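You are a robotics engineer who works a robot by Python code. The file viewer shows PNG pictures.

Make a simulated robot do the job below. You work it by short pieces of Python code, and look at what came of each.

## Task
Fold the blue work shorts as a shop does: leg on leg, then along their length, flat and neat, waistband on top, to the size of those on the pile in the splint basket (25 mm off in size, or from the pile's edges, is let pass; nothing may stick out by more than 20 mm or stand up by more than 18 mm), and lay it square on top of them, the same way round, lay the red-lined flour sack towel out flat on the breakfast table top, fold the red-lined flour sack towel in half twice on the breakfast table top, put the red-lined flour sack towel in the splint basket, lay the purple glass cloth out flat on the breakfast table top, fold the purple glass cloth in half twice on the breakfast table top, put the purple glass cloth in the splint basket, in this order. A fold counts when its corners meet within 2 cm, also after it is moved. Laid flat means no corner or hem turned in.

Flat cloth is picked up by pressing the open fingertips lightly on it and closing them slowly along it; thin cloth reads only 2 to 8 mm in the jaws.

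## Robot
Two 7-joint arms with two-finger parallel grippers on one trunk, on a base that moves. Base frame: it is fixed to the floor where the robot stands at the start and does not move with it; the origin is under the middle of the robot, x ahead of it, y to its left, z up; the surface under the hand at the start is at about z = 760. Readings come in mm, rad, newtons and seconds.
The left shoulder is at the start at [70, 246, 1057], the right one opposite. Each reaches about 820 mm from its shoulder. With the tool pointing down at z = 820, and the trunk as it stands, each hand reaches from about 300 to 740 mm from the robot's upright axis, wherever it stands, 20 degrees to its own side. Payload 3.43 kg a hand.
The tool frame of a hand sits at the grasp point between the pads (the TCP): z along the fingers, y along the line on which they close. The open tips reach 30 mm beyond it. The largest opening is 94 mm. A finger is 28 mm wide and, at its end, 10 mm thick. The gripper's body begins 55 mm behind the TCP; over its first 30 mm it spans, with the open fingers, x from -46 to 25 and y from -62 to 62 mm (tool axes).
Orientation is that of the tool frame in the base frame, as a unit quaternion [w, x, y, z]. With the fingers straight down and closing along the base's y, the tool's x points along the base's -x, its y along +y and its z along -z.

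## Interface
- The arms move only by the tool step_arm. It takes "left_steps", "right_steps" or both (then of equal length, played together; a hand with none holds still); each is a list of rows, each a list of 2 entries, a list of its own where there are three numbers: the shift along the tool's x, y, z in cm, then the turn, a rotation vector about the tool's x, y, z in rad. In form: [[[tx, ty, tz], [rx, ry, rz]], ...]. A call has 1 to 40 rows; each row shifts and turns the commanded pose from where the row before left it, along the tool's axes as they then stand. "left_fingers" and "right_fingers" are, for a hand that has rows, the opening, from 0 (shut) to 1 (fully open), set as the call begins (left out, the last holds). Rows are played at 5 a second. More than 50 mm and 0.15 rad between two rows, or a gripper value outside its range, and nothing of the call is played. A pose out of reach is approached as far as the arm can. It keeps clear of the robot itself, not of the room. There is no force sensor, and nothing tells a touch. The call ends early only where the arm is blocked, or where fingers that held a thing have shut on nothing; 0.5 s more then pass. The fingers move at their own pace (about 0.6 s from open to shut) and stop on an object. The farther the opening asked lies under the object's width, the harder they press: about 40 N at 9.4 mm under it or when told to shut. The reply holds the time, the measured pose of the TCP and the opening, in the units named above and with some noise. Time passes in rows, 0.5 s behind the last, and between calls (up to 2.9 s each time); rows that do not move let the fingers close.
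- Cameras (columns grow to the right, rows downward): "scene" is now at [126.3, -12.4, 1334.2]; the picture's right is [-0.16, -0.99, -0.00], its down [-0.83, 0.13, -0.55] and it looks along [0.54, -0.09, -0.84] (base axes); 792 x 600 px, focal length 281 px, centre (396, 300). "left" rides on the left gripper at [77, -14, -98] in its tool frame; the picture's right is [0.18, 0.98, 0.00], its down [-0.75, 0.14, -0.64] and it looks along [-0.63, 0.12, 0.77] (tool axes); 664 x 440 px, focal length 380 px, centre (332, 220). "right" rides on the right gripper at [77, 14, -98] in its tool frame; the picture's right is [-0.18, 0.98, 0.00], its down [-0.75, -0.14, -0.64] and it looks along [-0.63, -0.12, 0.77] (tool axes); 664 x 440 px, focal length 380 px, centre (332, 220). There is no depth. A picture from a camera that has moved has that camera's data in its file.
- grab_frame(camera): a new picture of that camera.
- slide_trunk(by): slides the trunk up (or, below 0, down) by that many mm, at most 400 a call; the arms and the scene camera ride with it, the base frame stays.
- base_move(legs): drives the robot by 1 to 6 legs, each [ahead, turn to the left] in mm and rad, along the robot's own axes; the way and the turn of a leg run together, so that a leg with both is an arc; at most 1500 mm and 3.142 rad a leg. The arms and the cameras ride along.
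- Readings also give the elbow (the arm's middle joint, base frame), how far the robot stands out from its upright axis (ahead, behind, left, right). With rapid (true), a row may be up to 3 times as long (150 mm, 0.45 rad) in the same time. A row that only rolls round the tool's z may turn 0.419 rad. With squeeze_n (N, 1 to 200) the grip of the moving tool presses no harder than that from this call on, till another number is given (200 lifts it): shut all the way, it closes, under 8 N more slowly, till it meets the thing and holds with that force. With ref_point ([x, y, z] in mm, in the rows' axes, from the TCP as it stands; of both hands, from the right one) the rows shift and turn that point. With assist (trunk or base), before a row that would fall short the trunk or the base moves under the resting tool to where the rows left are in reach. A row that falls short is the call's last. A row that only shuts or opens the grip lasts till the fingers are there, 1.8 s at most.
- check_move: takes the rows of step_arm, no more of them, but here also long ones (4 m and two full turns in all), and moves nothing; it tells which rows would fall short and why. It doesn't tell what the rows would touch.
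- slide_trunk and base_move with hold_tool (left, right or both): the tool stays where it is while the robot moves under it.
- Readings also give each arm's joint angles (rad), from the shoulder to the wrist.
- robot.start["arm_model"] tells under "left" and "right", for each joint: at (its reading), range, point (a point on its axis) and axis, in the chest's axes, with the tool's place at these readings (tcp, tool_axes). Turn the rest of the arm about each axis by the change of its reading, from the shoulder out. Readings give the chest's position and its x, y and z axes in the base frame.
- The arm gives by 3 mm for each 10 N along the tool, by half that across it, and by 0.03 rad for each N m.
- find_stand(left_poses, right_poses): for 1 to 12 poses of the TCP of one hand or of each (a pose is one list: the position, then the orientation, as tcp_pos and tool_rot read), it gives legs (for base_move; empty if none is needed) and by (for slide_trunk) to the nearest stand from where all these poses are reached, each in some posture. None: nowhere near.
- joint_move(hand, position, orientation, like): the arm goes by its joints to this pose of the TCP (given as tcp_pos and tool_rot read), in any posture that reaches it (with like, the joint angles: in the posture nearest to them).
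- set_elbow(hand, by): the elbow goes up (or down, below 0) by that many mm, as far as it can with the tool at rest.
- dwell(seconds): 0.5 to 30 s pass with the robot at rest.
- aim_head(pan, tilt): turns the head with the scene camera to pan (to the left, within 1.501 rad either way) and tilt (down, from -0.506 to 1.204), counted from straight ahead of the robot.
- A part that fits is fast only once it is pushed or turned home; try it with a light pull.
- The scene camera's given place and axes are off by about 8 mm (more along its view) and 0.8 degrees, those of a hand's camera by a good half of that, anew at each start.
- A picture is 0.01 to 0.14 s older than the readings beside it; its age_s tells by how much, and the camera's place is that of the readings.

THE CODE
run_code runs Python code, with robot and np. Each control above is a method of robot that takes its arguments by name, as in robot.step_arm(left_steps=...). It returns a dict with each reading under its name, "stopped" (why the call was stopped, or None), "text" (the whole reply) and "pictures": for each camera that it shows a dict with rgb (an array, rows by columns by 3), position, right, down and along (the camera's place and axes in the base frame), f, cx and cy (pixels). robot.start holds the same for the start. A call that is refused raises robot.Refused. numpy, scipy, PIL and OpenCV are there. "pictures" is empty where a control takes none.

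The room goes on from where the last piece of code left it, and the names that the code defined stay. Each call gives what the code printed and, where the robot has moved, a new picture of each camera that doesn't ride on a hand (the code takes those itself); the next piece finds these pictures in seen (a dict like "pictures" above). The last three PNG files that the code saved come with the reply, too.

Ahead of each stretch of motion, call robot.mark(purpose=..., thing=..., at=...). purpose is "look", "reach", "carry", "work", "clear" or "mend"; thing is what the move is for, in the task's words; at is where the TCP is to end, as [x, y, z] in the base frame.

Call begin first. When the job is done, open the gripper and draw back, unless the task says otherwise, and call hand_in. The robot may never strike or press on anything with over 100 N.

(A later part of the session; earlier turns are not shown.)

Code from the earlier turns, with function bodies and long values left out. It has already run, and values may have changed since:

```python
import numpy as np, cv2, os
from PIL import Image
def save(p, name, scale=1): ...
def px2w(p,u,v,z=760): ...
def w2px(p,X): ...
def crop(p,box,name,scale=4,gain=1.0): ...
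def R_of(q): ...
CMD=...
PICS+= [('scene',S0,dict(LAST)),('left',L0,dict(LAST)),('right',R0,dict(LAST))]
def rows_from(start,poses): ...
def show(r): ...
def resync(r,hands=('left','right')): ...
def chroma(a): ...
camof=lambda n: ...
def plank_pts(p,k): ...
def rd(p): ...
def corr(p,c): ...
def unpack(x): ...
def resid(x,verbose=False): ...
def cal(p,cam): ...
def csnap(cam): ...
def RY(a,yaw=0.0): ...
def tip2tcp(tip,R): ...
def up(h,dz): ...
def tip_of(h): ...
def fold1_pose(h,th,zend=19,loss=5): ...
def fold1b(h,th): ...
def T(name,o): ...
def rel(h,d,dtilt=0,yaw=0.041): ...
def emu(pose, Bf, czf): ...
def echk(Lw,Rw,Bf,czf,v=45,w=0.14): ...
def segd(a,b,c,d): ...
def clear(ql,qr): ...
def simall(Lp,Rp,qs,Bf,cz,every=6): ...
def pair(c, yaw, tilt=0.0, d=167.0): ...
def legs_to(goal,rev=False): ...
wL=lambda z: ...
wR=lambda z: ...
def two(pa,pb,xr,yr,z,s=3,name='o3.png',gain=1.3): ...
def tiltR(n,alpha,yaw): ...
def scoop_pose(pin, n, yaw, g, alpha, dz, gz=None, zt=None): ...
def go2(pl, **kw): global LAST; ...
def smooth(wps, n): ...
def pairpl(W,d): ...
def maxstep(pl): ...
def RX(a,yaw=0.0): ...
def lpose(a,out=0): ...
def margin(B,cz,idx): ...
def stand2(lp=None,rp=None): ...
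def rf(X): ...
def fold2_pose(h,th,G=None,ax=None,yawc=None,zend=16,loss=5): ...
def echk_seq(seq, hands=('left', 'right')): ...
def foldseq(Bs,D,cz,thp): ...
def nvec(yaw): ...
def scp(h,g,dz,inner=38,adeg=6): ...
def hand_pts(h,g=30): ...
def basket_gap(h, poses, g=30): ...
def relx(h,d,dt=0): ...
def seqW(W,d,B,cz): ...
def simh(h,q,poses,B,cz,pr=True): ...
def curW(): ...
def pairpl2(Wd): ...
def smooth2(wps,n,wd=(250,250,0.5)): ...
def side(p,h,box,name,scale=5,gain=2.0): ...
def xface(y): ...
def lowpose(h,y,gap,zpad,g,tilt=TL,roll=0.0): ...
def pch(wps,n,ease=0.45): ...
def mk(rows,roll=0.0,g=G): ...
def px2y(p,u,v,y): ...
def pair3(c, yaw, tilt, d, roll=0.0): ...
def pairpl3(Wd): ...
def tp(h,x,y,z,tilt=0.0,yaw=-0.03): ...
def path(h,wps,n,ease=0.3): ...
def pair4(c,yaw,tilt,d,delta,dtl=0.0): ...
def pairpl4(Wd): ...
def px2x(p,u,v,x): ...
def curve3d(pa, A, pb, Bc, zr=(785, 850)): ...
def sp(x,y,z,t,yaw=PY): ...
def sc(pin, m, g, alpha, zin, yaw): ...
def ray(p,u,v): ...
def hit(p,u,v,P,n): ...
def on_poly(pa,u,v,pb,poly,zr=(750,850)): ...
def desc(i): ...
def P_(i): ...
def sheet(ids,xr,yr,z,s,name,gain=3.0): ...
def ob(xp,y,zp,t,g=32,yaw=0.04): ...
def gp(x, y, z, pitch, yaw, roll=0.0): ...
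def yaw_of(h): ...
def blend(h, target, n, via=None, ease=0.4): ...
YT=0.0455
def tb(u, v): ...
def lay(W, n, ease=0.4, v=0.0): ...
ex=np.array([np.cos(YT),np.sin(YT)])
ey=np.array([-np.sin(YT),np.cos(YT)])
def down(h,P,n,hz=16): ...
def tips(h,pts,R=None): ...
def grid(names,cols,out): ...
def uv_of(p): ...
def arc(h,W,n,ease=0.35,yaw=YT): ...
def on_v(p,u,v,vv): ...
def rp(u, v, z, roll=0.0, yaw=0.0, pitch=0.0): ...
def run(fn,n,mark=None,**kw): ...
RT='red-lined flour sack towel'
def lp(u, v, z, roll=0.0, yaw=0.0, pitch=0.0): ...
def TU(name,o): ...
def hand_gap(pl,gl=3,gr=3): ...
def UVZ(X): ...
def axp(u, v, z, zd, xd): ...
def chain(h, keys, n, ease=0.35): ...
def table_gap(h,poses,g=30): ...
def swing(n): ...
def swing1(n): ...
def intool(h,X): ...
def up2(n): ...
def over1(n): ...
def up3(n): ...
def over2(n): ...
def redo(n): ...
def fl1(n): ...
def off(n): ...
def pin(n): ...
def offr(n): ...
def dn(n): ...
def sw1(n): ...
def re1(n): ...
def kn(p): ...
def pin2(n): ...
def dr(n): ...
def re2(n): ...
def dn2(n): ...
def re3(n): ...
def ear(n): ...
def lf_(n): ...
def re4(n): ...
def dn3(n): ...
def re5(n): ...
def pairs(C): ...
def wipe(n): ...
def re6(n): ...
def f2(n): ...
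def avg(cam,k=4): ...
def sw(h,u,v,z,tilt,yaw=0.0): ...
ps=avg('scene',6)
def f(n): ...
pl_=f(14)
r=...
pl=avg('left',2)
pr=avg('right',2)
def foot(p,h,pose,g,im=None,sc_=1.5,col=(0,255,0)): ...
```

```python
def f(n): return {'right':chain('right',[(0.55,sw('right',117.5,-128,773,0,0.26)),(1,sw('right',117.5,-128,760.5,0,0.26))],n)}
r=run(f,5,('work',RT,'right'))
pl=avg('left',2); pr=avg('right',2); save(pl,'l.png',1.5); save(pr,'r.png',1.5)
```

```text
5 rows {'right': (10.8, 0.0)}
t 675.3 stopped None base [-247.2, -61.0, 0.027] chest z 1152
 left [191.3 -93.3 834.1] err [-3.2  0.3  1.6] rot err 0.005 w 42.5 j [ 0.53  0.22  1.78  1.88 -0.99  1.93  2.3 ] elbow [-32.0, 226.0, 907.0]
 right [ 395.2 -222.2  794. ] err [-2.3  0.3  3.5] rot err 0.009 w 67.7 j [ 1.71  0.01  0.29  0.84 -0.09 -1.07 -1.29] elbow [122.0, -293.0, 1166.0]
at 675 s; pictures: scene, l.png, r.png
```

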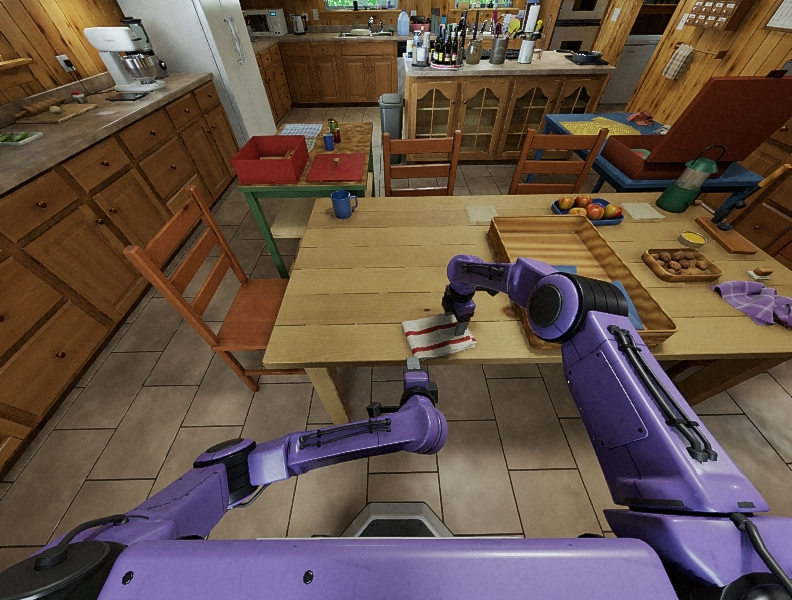

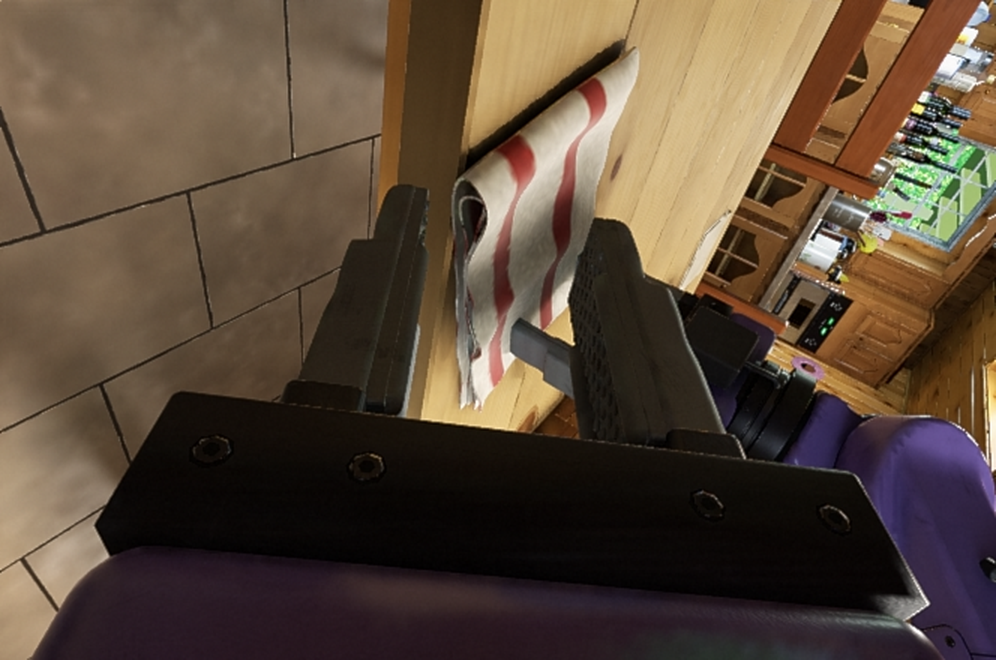

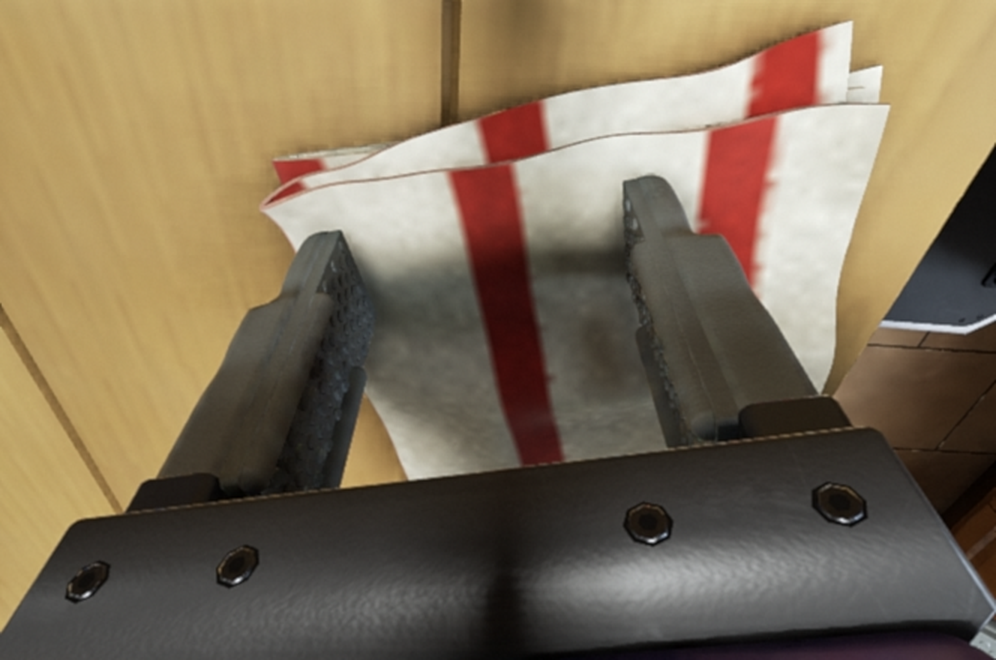

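```python
def f(n): return {'right':chain('right',[(1,sw('right',58.5,-156,760.7,0,0.0))],n)}
r=run(f,9,('work',RT,'right'))
pl=avg('left',2); pr=avg('right',2); save(pl,'l.png',1.5); save(pr,'r.png',1.5)
```

```text
9 rows {'right': (8.7, 0.035)}
t 677.5 stopped None base [-247.2, -61.0, 0.027] chest z 1152
 left [191.3 -93.3 834.1] err [-3.2  0.3  1.6] rot err 0.005 w 42.5 j [ 0.53  0.22  1.78  1.88 -0.99  1.93  2.3 ] elbow [-32.0, 226.0, 907.0]
 right [ 338.3 -252.1  794. ] err [-1.5  1.1  3.3] rot err 0.007 w 67.7 j [ 1.93  0.06  0.19  1.28 -0.12 -0.79 -1.12] elbow [113.0, -310.0, 1226.0]
at 678 s; pictures: scene, l.png, r.png
```

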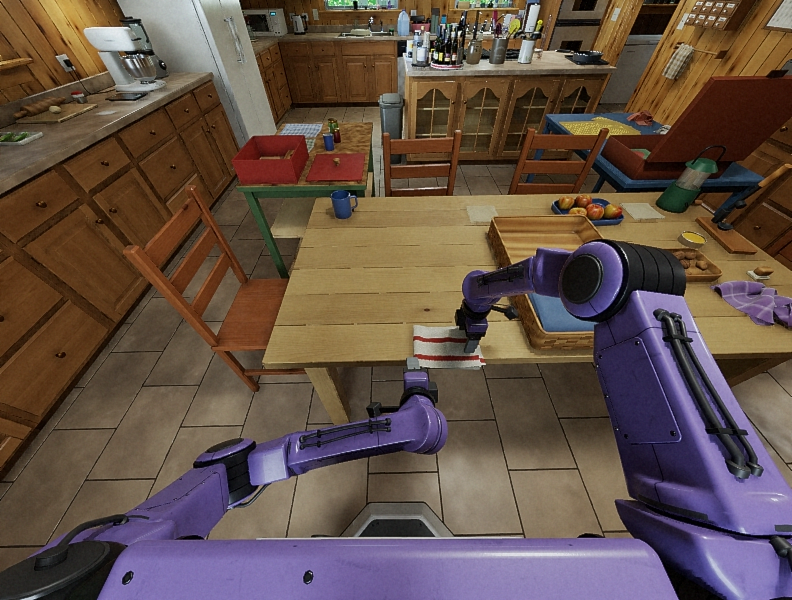

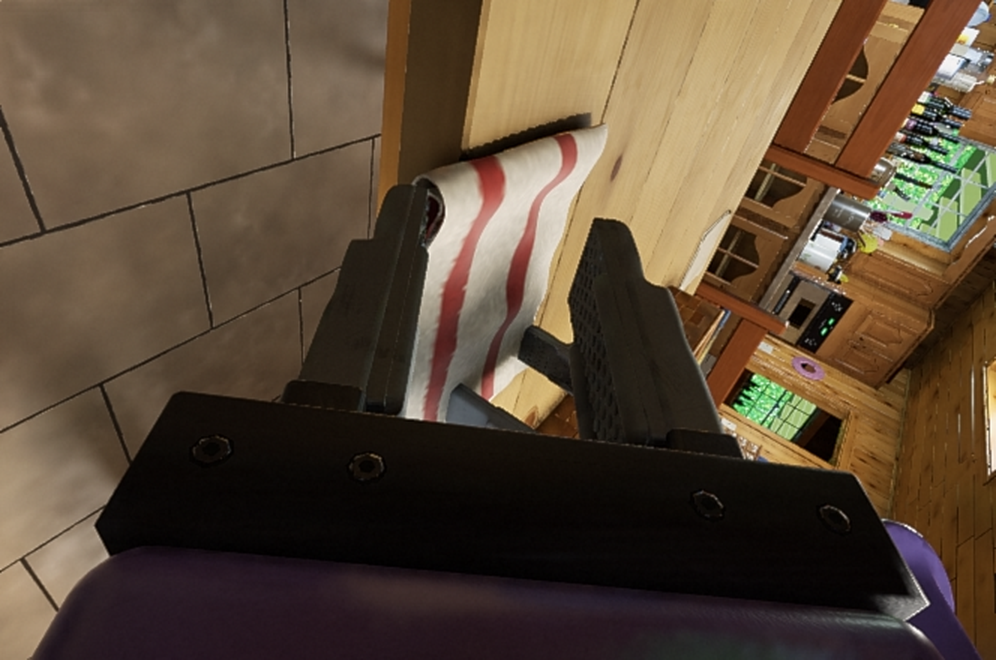

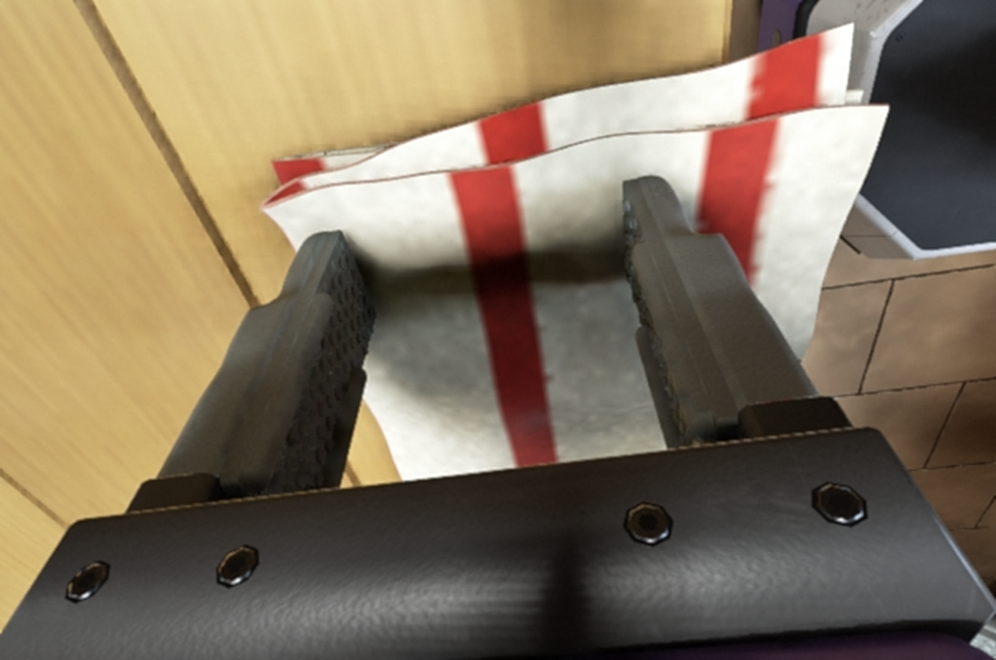

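```python
def f(n):
    return {'right':blend('right',sw('right',-54,-161,768,-1.15),n,via=[(0.18,*tb(57,-156),790,0.03),(0.45,*tb(5,-158),815,0.45),(0.75,*tb(-45,-160),800,0.85)]),
            'left':blend('left',sw('left',-52,-22,768,-1.15),n)}
pl_=f(14); print(hand_gap(pl_,50,68),table_gap('left',pl_['left'],50),table_gap('right',pl_['right'][3:],68),maxstep(pl_))
for p_,R_ in pl_['right']:
    t=p_+R_.apply([0,38,30]); t2=p_+R_.apply([0,-38,30]); print(np.round([uv_of(t)[0],t[2],uv_of(t2)[0],t2[2]]),end=' ')
if hand_gap(pl_,50,68).min()>14:
    r=run(f,14,('reach',RT,'right'),lf=0.53)
pl=avg('left',2); pr=avg('right',2); save(pl,'l.png',1.5); save(pr,'r.png',1.5)
```

```text
[110. 110. 107.  96.  75.  63.  60.  58.  56.  54.  52.  50.  49.  47.] 52.0 34.2 {'right': (np.float64(26.6), np.float64(0.189)), 'left': (np.float64(5.4), np.float64(0.017))}
[ 20. 770.  96. 770.] [ 20. 779.  96. 780.] [ 19. 788.  95. 790.] [ 13. 795.  89. 802.] [ -3. 798.  70. 818.] [-22. 798.  47. 831.] [-36. 793.  27. 836.] [-50. 785.   6. 837.] [-61. 776. -13. 835.] [-66. 768. -24. 831.] [-68. 760. -30. 826.] [-69. 750. -35. 818.] [-70. 741. -37. 810.] [-70. 733. -38. 803.] 18 rows {'right': (20.8, 0.145), 'left': (4.2, 0.014)}
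t 682.1 stopped None base [-247.2, -61.0, 0.027] chest z 1152
 left [ 193.9 -126.   781.4] err [-2.  -0.4  1.1] rot err 0.003 w 49.6 j [ 0.49  0.11  1.66  1.59 -1.2   1.75  2.59] elbow [-45.0, 194.0, 897.0]
 right [ 197.6 -264.3  781.3] err [-2.7  0.2  1. ] rot err 0.002 w 67.7 j [ 1.77 -0.3  -0.03  2.14 -0.36  1.81 -1.96] elbow [106.0, -215.0, 1179.0]
at 682 s; pictures: scene, l.png, r.png
```

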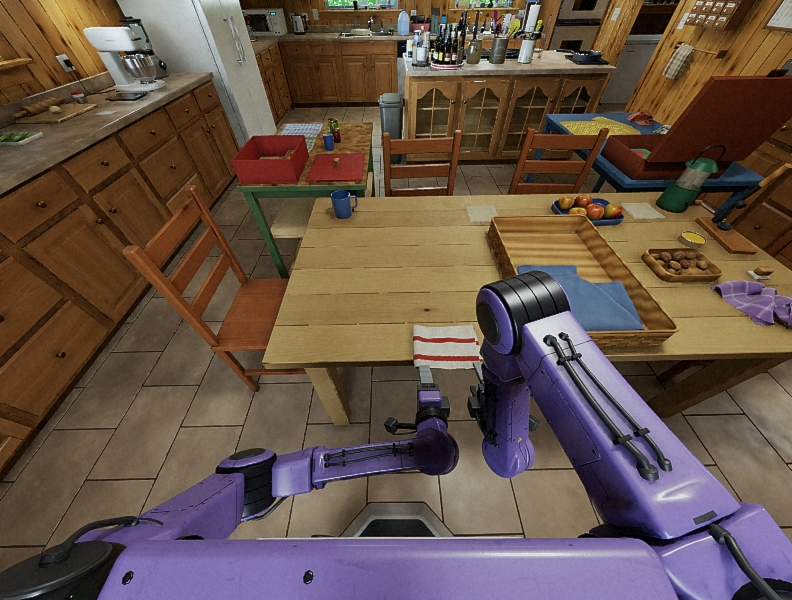

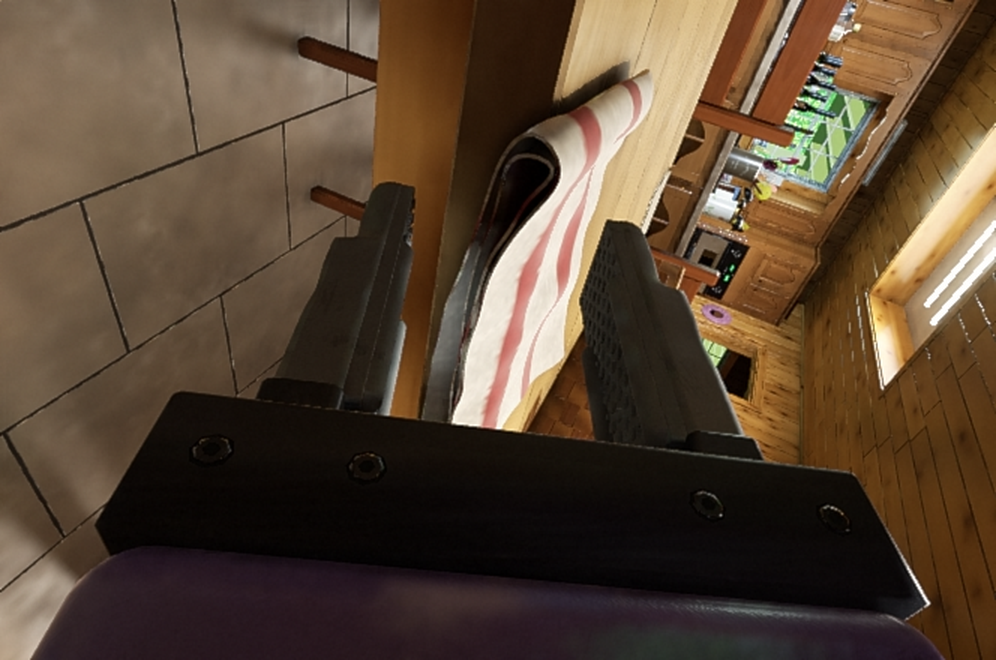

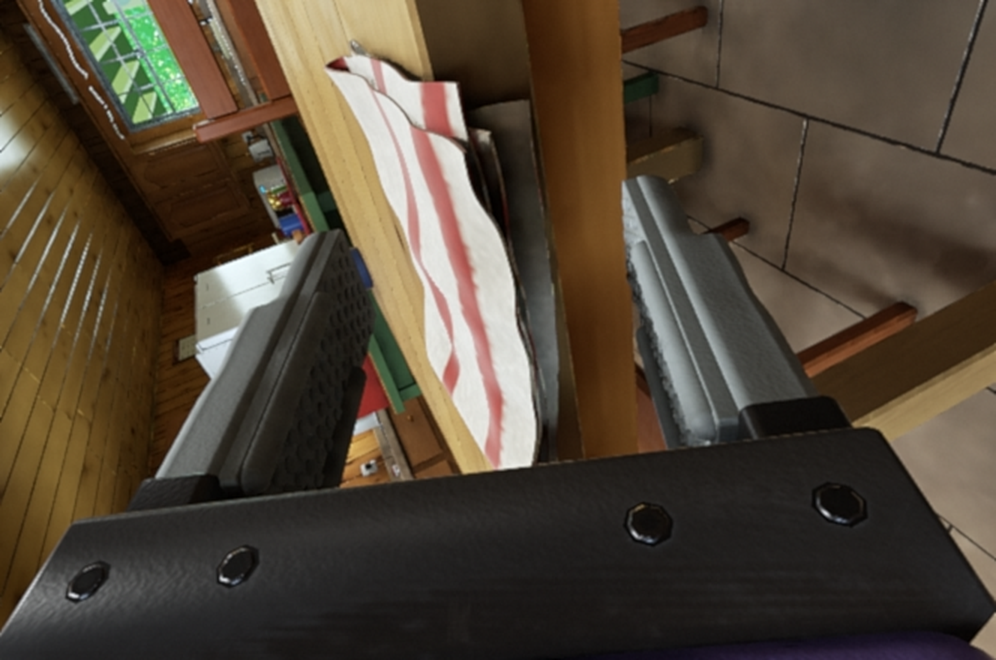

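```python
prs=[q[1] for q in PICS if q[0]=='right']
p0=cal(prs[-3],'right')
crop(p0,(530,0,610,100),'a.png',9); crop(pr,(270,30,390,190),'b.png',6,1.5)
C={}
C['T']=TU('T',[(p0,569,16),(pr,305,55)])
C['B']=TU('B',[(p0,593,70),(pr,311,97)])
C['Rb']=TU('Rb',[(p0,575.5,60),(pr,353,67)])
pairs(C)
```

```text
T [ -24.6 -193.1  757.6] [0.8 0.8]
B [ -32.3 -178.3  762. ] [2.2 2.2]
Rb [ -34.2 -180.4  744.7] [6.8 6.8]
T [ -24.6 -193.1  757.6]
B [ -32.3 -178.3  762. ]
Rb [ -34.2 -180.4  744.7]
{'T-B': 17.4, 'T-Rb': 20.5, 'B-Rb': 17.5}
at 682 s; pictures: a.png, b.png
```

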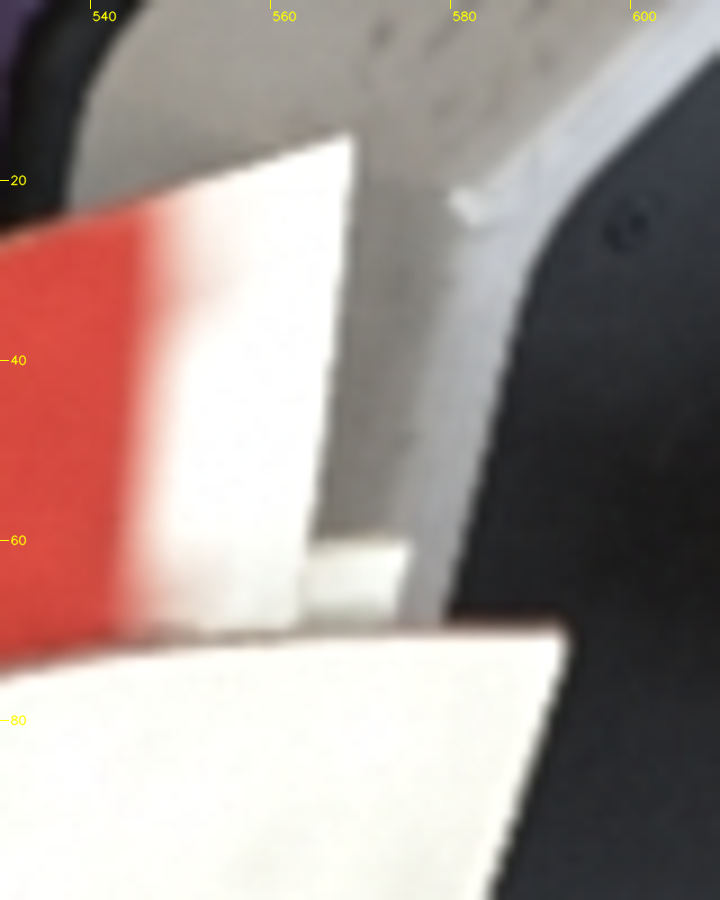

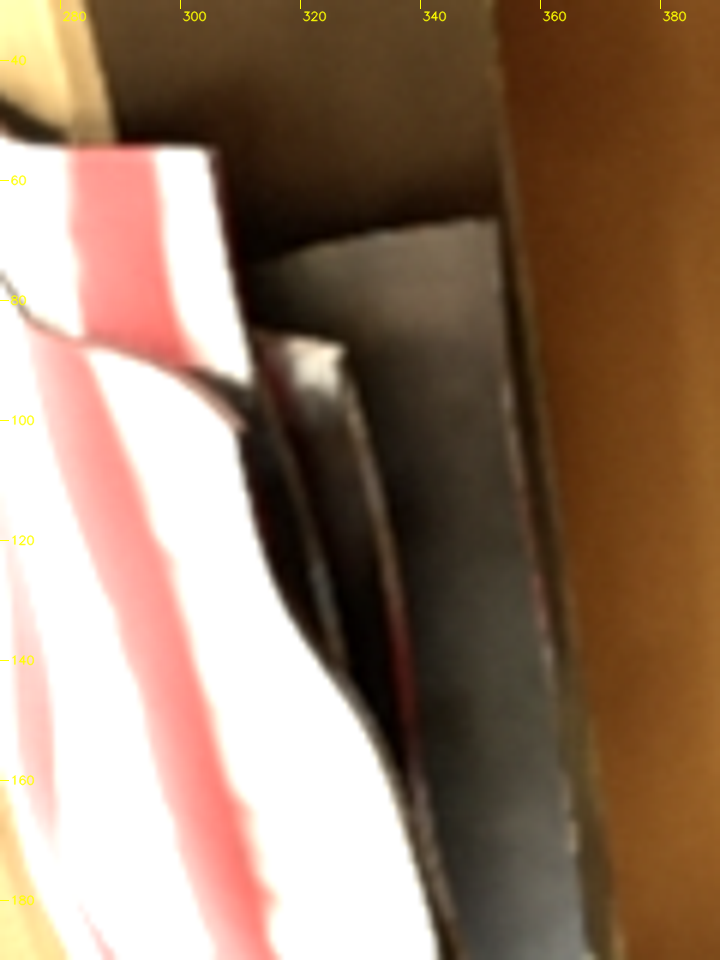

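```python
def onv(p,a,b,v):
    d=ray(p,a,b); o=np.array(p['position']); e=np.array([ey[0],ey[1],0]); t=(v-uv_of(o)[1])/(d@e); X=o+t*d; return np.round([*uv_of(X),X[2]],1)
print('Rb',onv(pr,353,66.5,-184.5),'Rt',onv(pr,327,87,-180))
print('loop top',onv(pl,372,108,-15),'loop bottom',onv(pl,322,140,-20),'loop tip',onv(pl,352,90,-3))
def edgeov(p,name):
    im=cv2.resize(np.clip(np.asarray(p['rgb'])*1.4,0,255).astype(np.uint8),None,fx=1.5,fy=1.5,interpolation=cv2.INTER_CUBIC)
    for z,c in ((759,(0,255,0)),(729,(0,255,255))):
        Q=np.array([[*tb(0,v),z] for v in np.arange(-300,120,10)]); q,zz=w2px(p,Q)
        for a,b in zip(q,zz):
            if b>10: cv2.circle(im,tuple(int(x) for x in np.round(a*1.5)),2,c,-1)
    Image.fromarray(im).save(name)
edgeov(pl,'l.png'); edgeov(pr,'r.png')
for tl in (-1.3,-1.42,-1.5):
    seq=[({'left':sw('left',-45,-22,763,tl),'right':sw('right',-45,-161,762,tl)},(-247.2,-61,0.027),1152),
         ({'left':sw('left',0,-22,763,tl),'right':sw('right',0,-161,762,tl)},(-247.2,-61,0.027),1152)]
    print(tl,echk_seq(seq)[:400])
print([ (j['range']) for j in robot.start['arm_model']['right']['joints']] if 'joints' in robot.start['arm_model']['right'] else robot.start['arm_model']['right'].keys())
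```

```text
Rb [ -27.2 -184.5  739. ] Rt [ -27.1 -180.   751.8]
loop top [ -1.8 -15.  765.1] loop bottom [-40.9 -20.  756.5] loop tip [-19.4  -3.  758.2]
-1.3 every row is in reach
-1.42 every row is in reach
-1.5 every row is in reach
dict_keys(['at', 'range', 'point', 'axis', 'slides', 'tcp', 'tool_axes'])
at 682 s; pictures: scene, l.png, r.png
```

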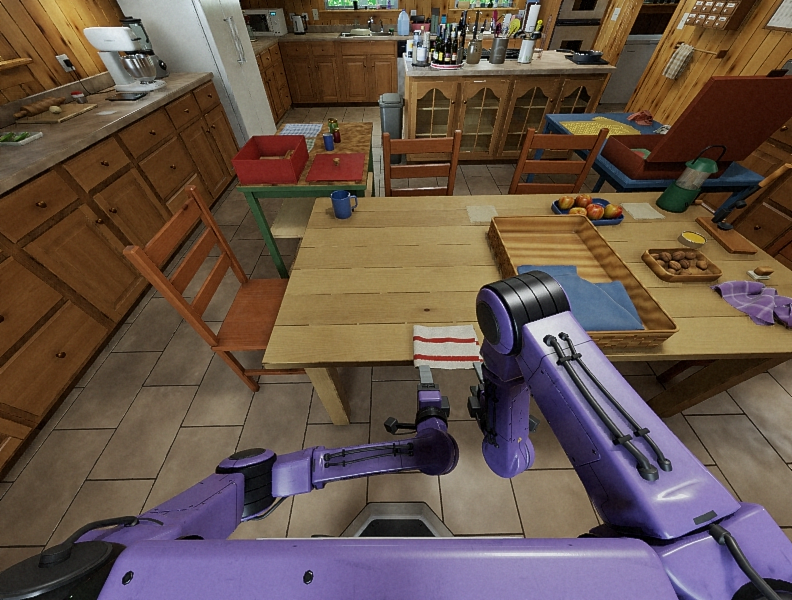

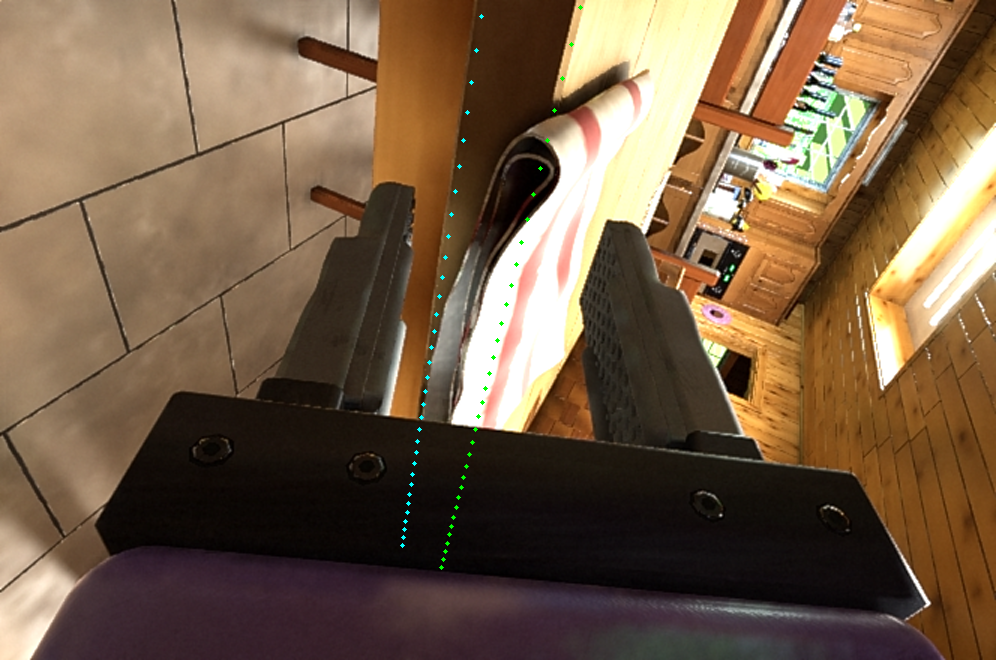

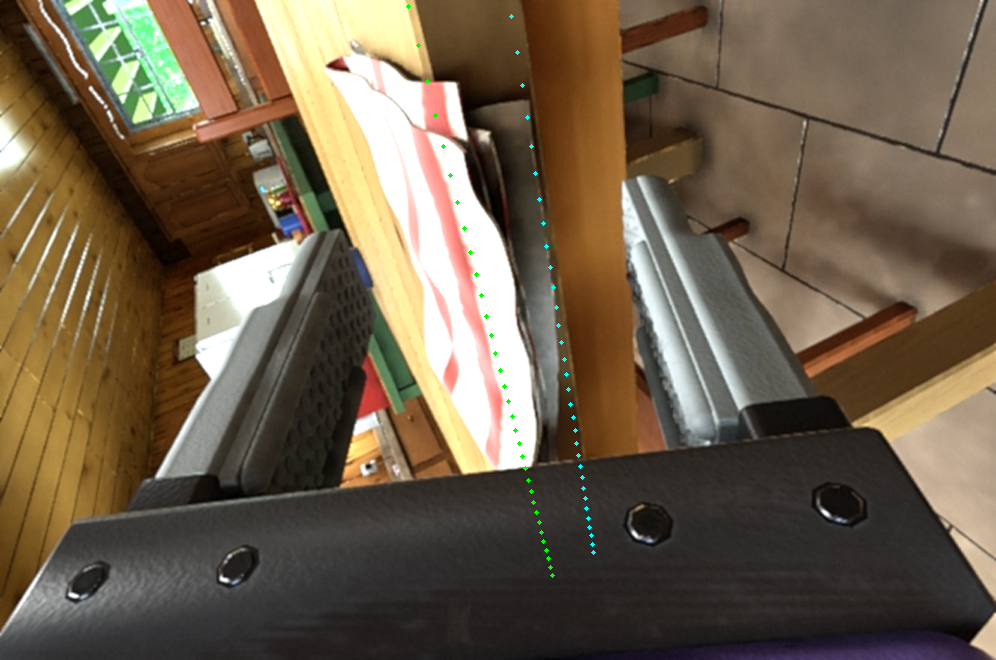

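```python
def onu(p,a,b,u):
    d=ray(p,a,b); o=np.array(p['position']); e=np.array([ex[0],ex[1],0]); t=(u-uv_of(o)[0])/(d@e); X=o+t*d; return np.round([*uv_of(X),X[2]],1)
for q in ((372,110),(352,90),(330,115),(320,150),(300,195),(285,250),(330,180)): print(q,onu(pl,*q,-32))
def f(n):
    return {'right':blend('right',sw('right',-0.5,-162,761,-1.46),n,via=[(0.45,*tb(-40,-162),761,0.8)]),
            'left':blend('left',sw('left',-1.5,-25,762,-1.46),n,via=[(0.45,*tb(-40,-24),763,0.8)])}
pl_=f(8); print(hand_gap(pl_,50,68),maxstep(pl_))
r=run(f,8,('reach',RT,'right'))
pl=avg('left',2); pr=avg('right',2); save(pl,'l.png',1.5); save(pr,'r.png',1.5)
for h in ('left','right'):
    t=np.array(r[h+'_tcp_pos'])+R_of(r[h+'_tool_rot']).apply([0,0,30]); print(h,np.round([*uv_of(t),t[2]],1))
```

```text
(372, 110) [-32.   -3.3 772.5]
(352, 90) [-32.    1.9 762.1]
(330, 115) [-32.  -12.  754.7]
(320, 150) [-32.  -30.4 753.2]
(300, 195) [-32.  -60.3 746.9]
(285, 250) [ -32.  -103.7  743.1]
(330, 180) [-32.  -44.1 761.2]
[47. 46. 46. 46. 46. 45. 45. 45.] {'right': (np.float64(10.2), np.float64(0.079)), 'left': (np.float64(10.0), np.float64(0.079))}
8 rows {'right': (10.2, 0.079), 'left': (10.0, 0.079)}
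t 684.2 stopped None base [-247.2, -61.0, 0.027] chest z 1152
 left [ 241.7 -127.   766.7] err [-2.4 -0.6  1.4] rot err 0.004 w 49.6 j [ 0.56  0.02  1.57  1.26 -1.42  1.66  2.91] elbow [-29.0, 167.0, 906.0]
 right [ 249.3 -263.4  765.5] err [-2.  -0.2  1.2] rot err 0.002 w 67.7 j [ 1.55 -0.16 -0.03  1.82 -0.59  2.12 -2.24] elbow [115.0, -253.0, 1117.0]
left [ -3.9 -25.4 763.4]
right [  -2.5 -162.1  762.2]
at 684 s; pictures: scene, l.png, r.png
```

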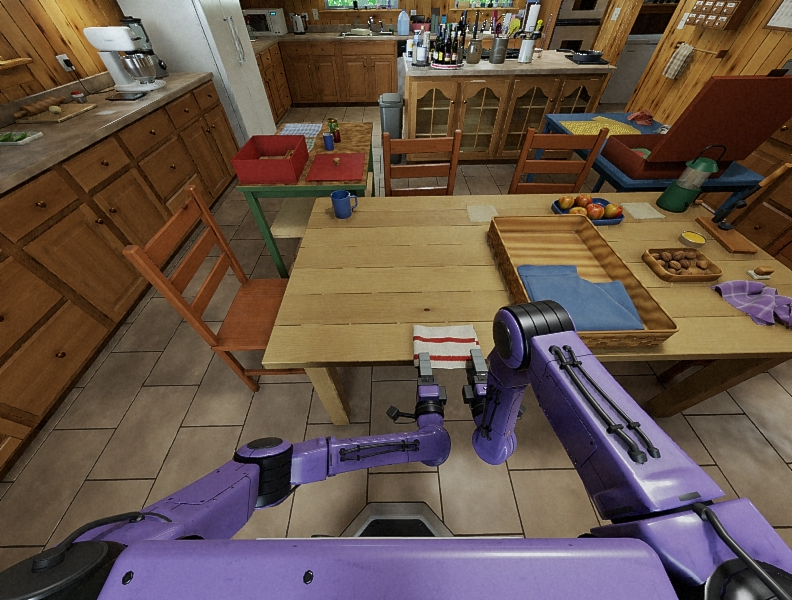

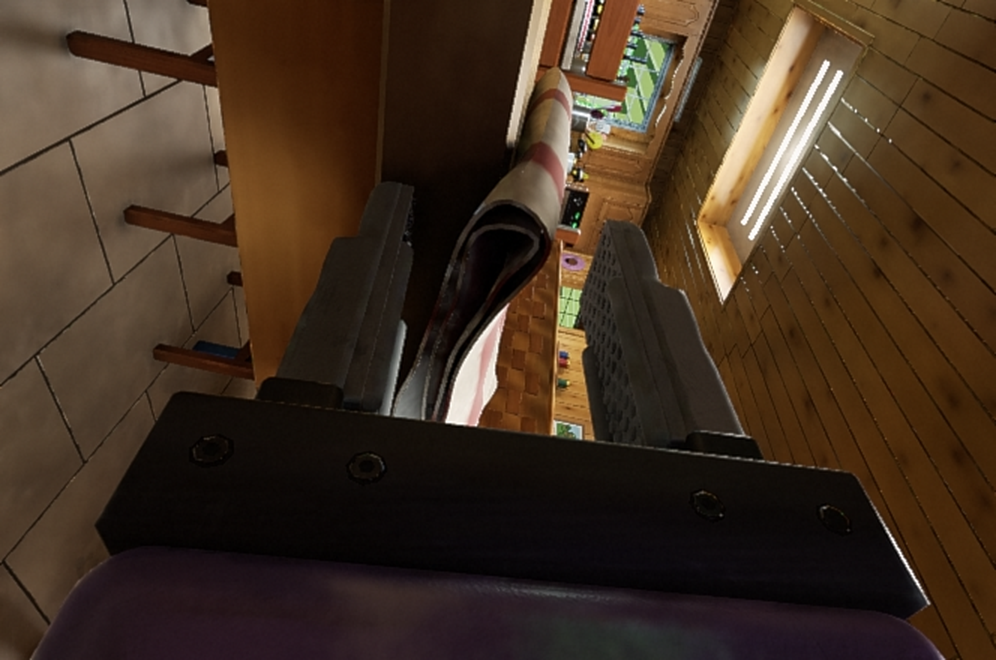

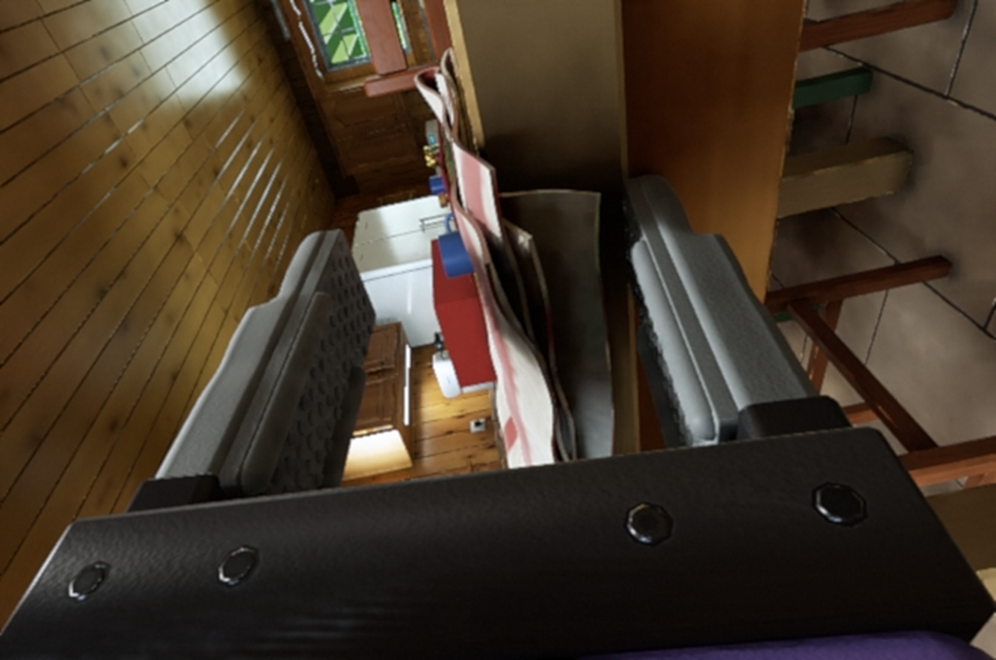

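```python
def f(n):
    return {'right':chain('right',[(0.5,sw('right',-4,-162,761,-1.46)),(1,sw('right',-4,-162,761,-1.46))],n,0),
            'left':chain('left',[(0.5,sw('left',-3.5,-25,761,-1.46)),(1,sw('left',-3.5,-25,761,-1.46))],n,0)}
r=run(f,4,('reach',RT,'right'),lf=0,rf=0,squeeze_n=30)
pl=avg('left',2); pr=avg('right',2); save(pl,'l.png',1.5); save(pr,'r.png',1.5)
```

```text
4 rows {'right': (2.4, 0.0), 'left': (1.5, 0.0)}
t 685.6 stopped None base [-247.2, -61.0, 0.027] chest z 1152
 left [ 239.9 -127.   765.8] err [-2.2 -0.5  1.5] rot err 0.001 w 7.1 j [ 0.56  0.03  1.56  1.26 -1.42  1.66  2.92] elbow [-29.0, 168.0, 906.0]
 right [ 245.7 -263.5  765.3] err [-2.1 -0.1  1. ] rot err 0.002 w 24.8 j [ 1.55 -0.17 -0.03  1.82 -0.59  2.14 -2.24] elbow [115.0, -251.0, 1116.0]
at 686 s; pictures: scene, l.png, r.png
```

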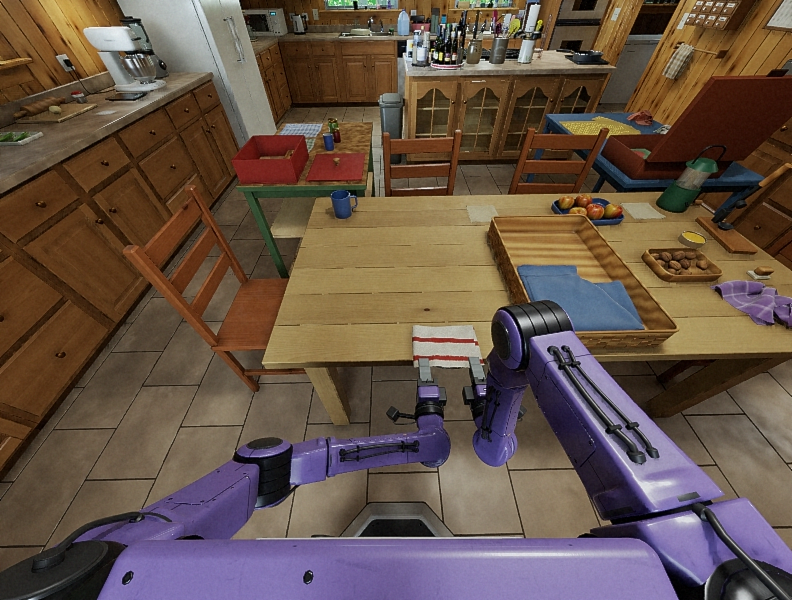

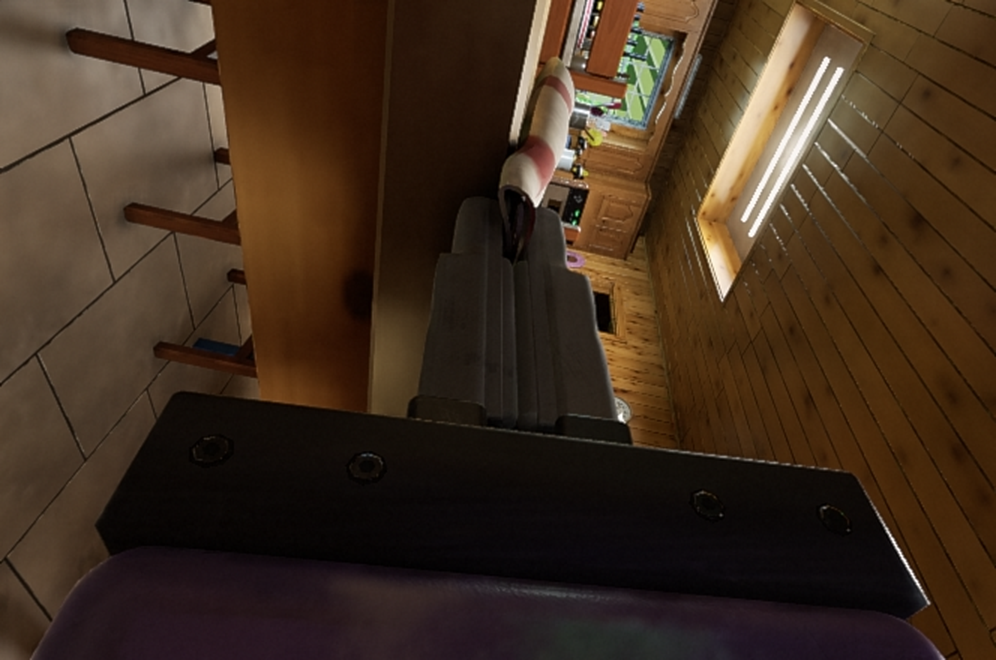

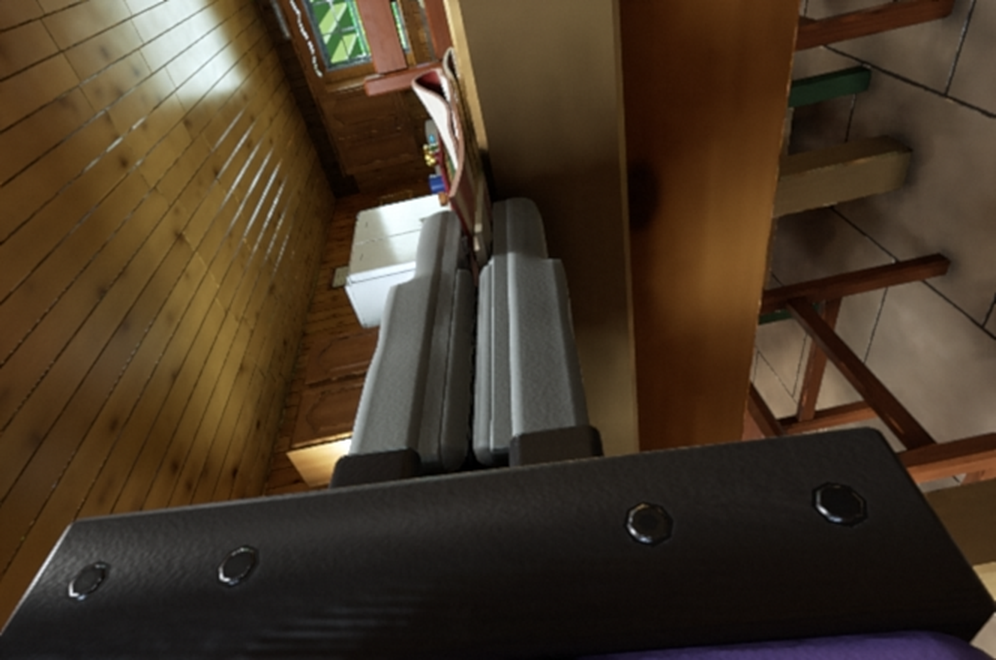

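```python
r0=robot.grab_frame(camera='right'); print(r0.get('left_gripper_width'),r0.get('right_gripper_width'))
pr=avg('right',2); crop(pr,(250,30,400,200),'r.png',6,1.3)
def lay2(W,n,ease=0.4):
    # rows: t,u,v,z,tilt,d
    return pairpl2([(*tb(w[0],w[1]),w[2],YT,w[3],w[4]) for w in pch(W,n,ease)])
W=[(0,-3.8,-93.5,761,-1.46,137),(0.2,0,-93.5,797,-1.22,137),(0.42,22,-93.5,848,-0.85,137),(0.65,50,-80,905,-0.5,137),(1,70,-10,1010,-0.35,137)]
pl_=lay2(W,16); print(hand_gap(pl_,5,5),table_gap('left',pl_['left'][2:],5),maxstep(pl_))
print(robot.check_move(**{h+'_steps':rows_from(CMD[h],pl_[h]) for h in pl_})['text'][:300])
for bx in (100,140,180):
    seq=[]
    for (x,z,t) in ((730,1010,-0.35),(845,960,-0.5),(850,878,-0.5),(800,820,-0.5),(735,777,-0.5),(700,850,-0.5)):
        a,b=pair((x,-630,z),0.048,t,137); seq.append(({'left':a,'right':b},(bx,-660,0.048),1152))
    seq=[({'left':pl_['left'][k],'right':pl_['right'][k]},(-247.2,-61,0.027),1152) for k in (7,15)]+seq
    print(bx,echk_seq(seq)[:400])
```

```text
None None
[45. 45. 45. 45. 45. 45. 45. 45. 45. 45. 45. 45. 45. 45. 45. 45.] 16.9 {'left': (np.float64(25.4), np.float64(0.134)), 'right': (np.float64(25.4), np.float64(0.134))}
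every row is in reach
100 right hand would fall short: row 7 (row 7: the arm would meet the robot's body; short by 20.0 mm and 0.0 rad; another posture of the arm reaches the last pose; with assist the robot looks for a place from which the rows are in reach)
140 right hand would fall short: row 7 (row 7: the arm would meet the robot's body; short by 65.0 mm and 0.0 rad; another posture of the arm reaches the last pose; with assist the robot looks for a place from which the rows are in reach)
180 right hand would fall short: row 6 (row 6: the arm would meet the robot's body; short by 37.0 mm and 0.0 rad; another posture of the arm reaches the last pose; with assist the robot looks for a place from which the rows are in reach)
at 686 s; pictures: scene, r.png
```

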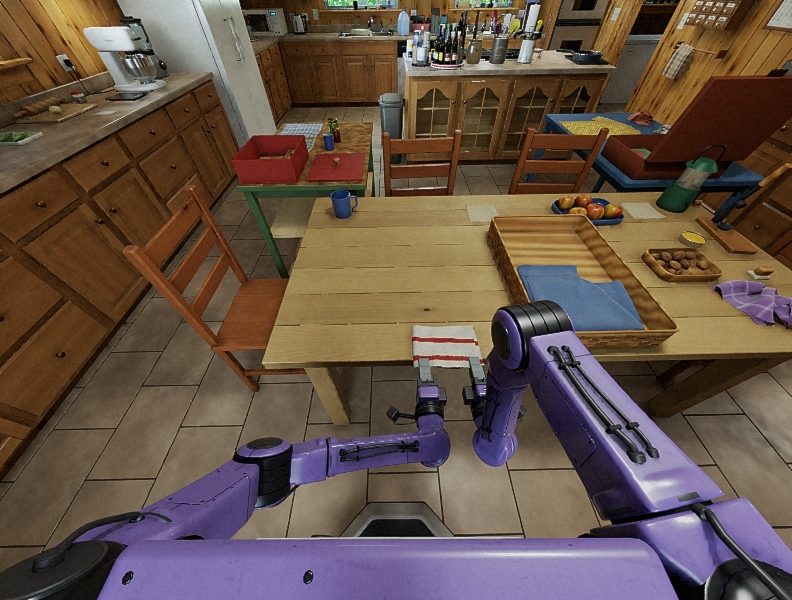

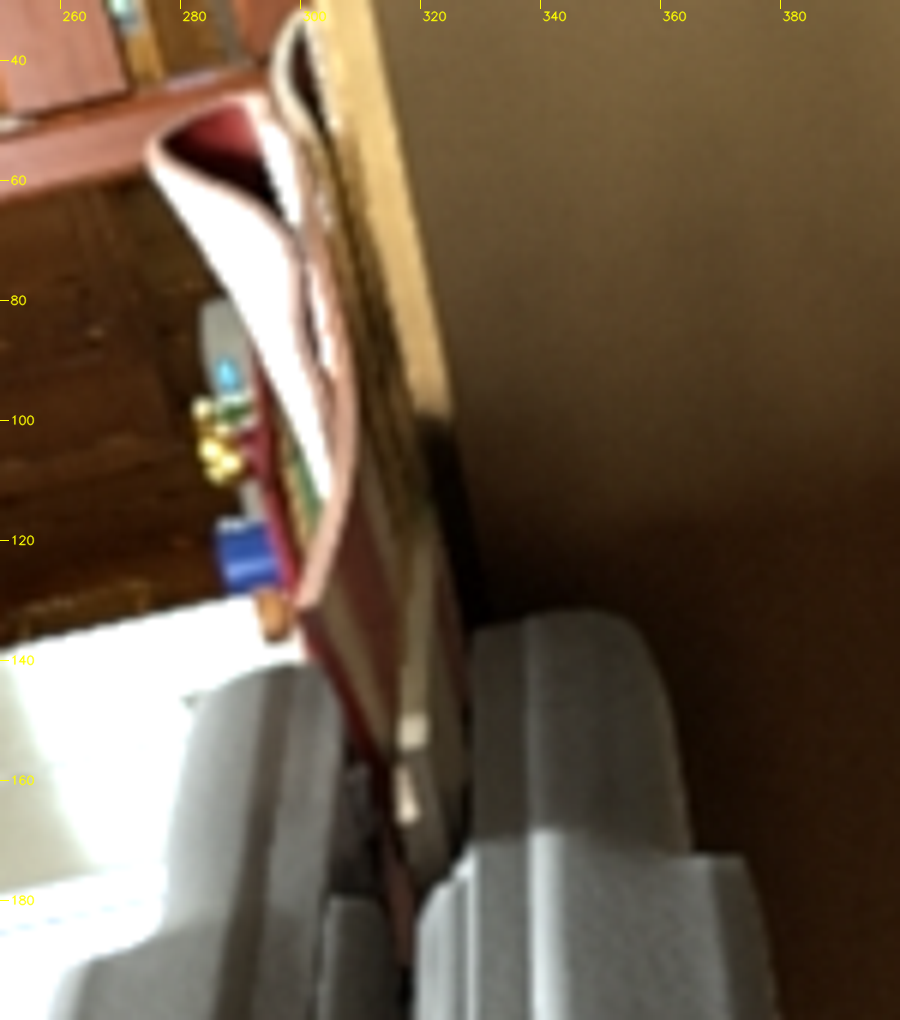

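```python
W=[(0,-3.8,-93.5,761,-1.46,137),(0.2,0,-93.5,797,-1.22,137),(0.42,22,-93.5,848,-0.85,137),(0.65,50,-88,905,-0.5,137),(1,70,-40,1010,-0.3,137)]
r=run(lambda n:lay2(W,n),16,('carry',RT,'right'))
pl=avg('left',2); pr=avg('right',2); save(pl,'l.png',1.2); save(pr,'r.png',1.2)
```

```text
16 rows {'left': (24.9, 0.131), 'right': (24.9, 0.131)}
t 690.1 stopped None base [-247.2, -61.0, 0.027] chest z 1152
 left [ 331.6  -69.1 1040.4] err [-2.4 -0.4  1.7] rot err 0.002 w 4.1 j [ 1.26  0.02  2.2   1.32 -0.15  2.43  1.61] elbow [98.0, 177.0, 1080.0]
 right [ 337.6 -206.1 1040.8] err [-2.7 -0.5  2.1] rot err 0.003 w 5.4 j [ 2.65 -0.24  0.04  1.66  0.43 -0.78 -1.36] elbow [-12.0, -231.0, 1386.0]
at 690 s; pictures: scene, l.png, r.png
```

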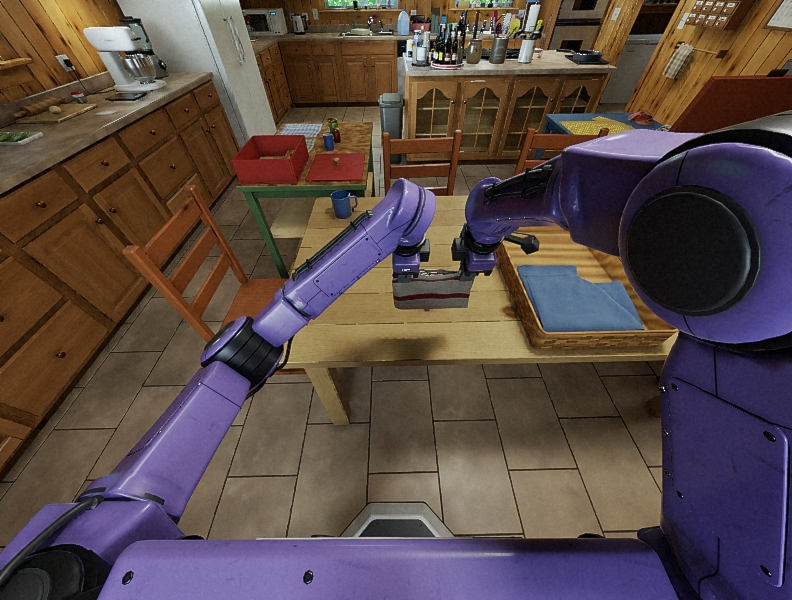

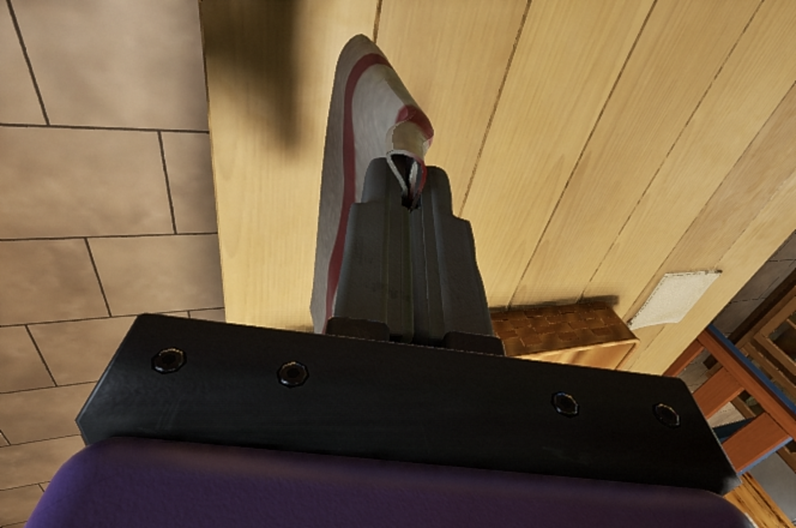

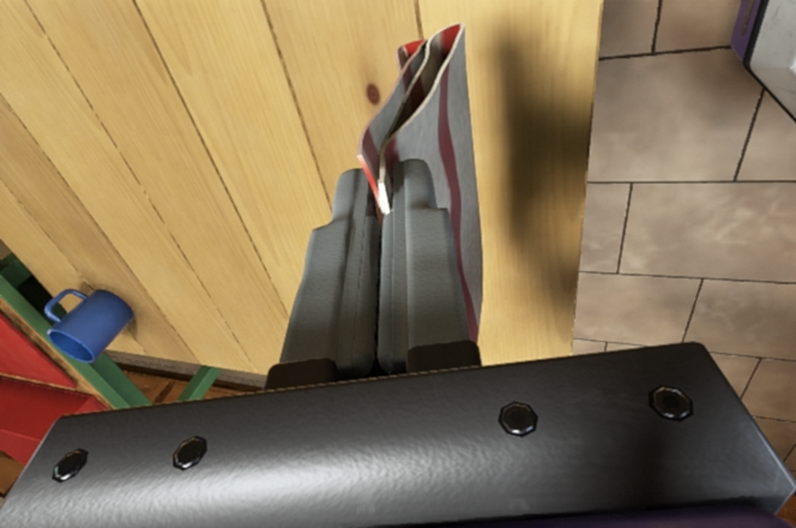

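```python
robot.mark(purpose='carry',thing=RT,at=[338.,-206.,1041.])
r=robot.set_elbow(hand='right',by=-200); LAST=r; show(r); print(r['text'][:300])
```

```text
t 692.7 stopped None base [-247.2, -61.0, 0.027] chest z 1152
 left [ 331.4  -69.3 1040.6] err [-2.6 -0.6  1.9] rot err 0.002 w 4.1 j [ 1.26  0.02  2.2   1.32 -0.15  2.43  1.61] elbow [98.0, 177.0, 1080.0]
 right [ 338.  -206.8 1040.8] err [-2.3 -1.2  2.1] rot err 0.002 w 5.4 j [ 1.86  0.71  1.4   1.66 -1.09 -1.66 -0.13] elbow [66.0, -467.0, 1215.0]
time: 692.7
left_tcp_pos: [331.4, -69.3, 1040.6]
left_tool_rot: [0.104, 0.682, 0.715, 0.108]
left_gripper_width: 4.1
left_joint angles: [1.26, 0.023, 2.201, 1.319, -0.15, 2.428, 1.614]
left_elbow: [98.0, 177.0, 1080.0]
right_tcp_pos: [338.0, -206.8, 1040.8]
right_tool_rot: [-0.109, 0.715, -0.683, 0.
at 693 s; pictures: scene
```

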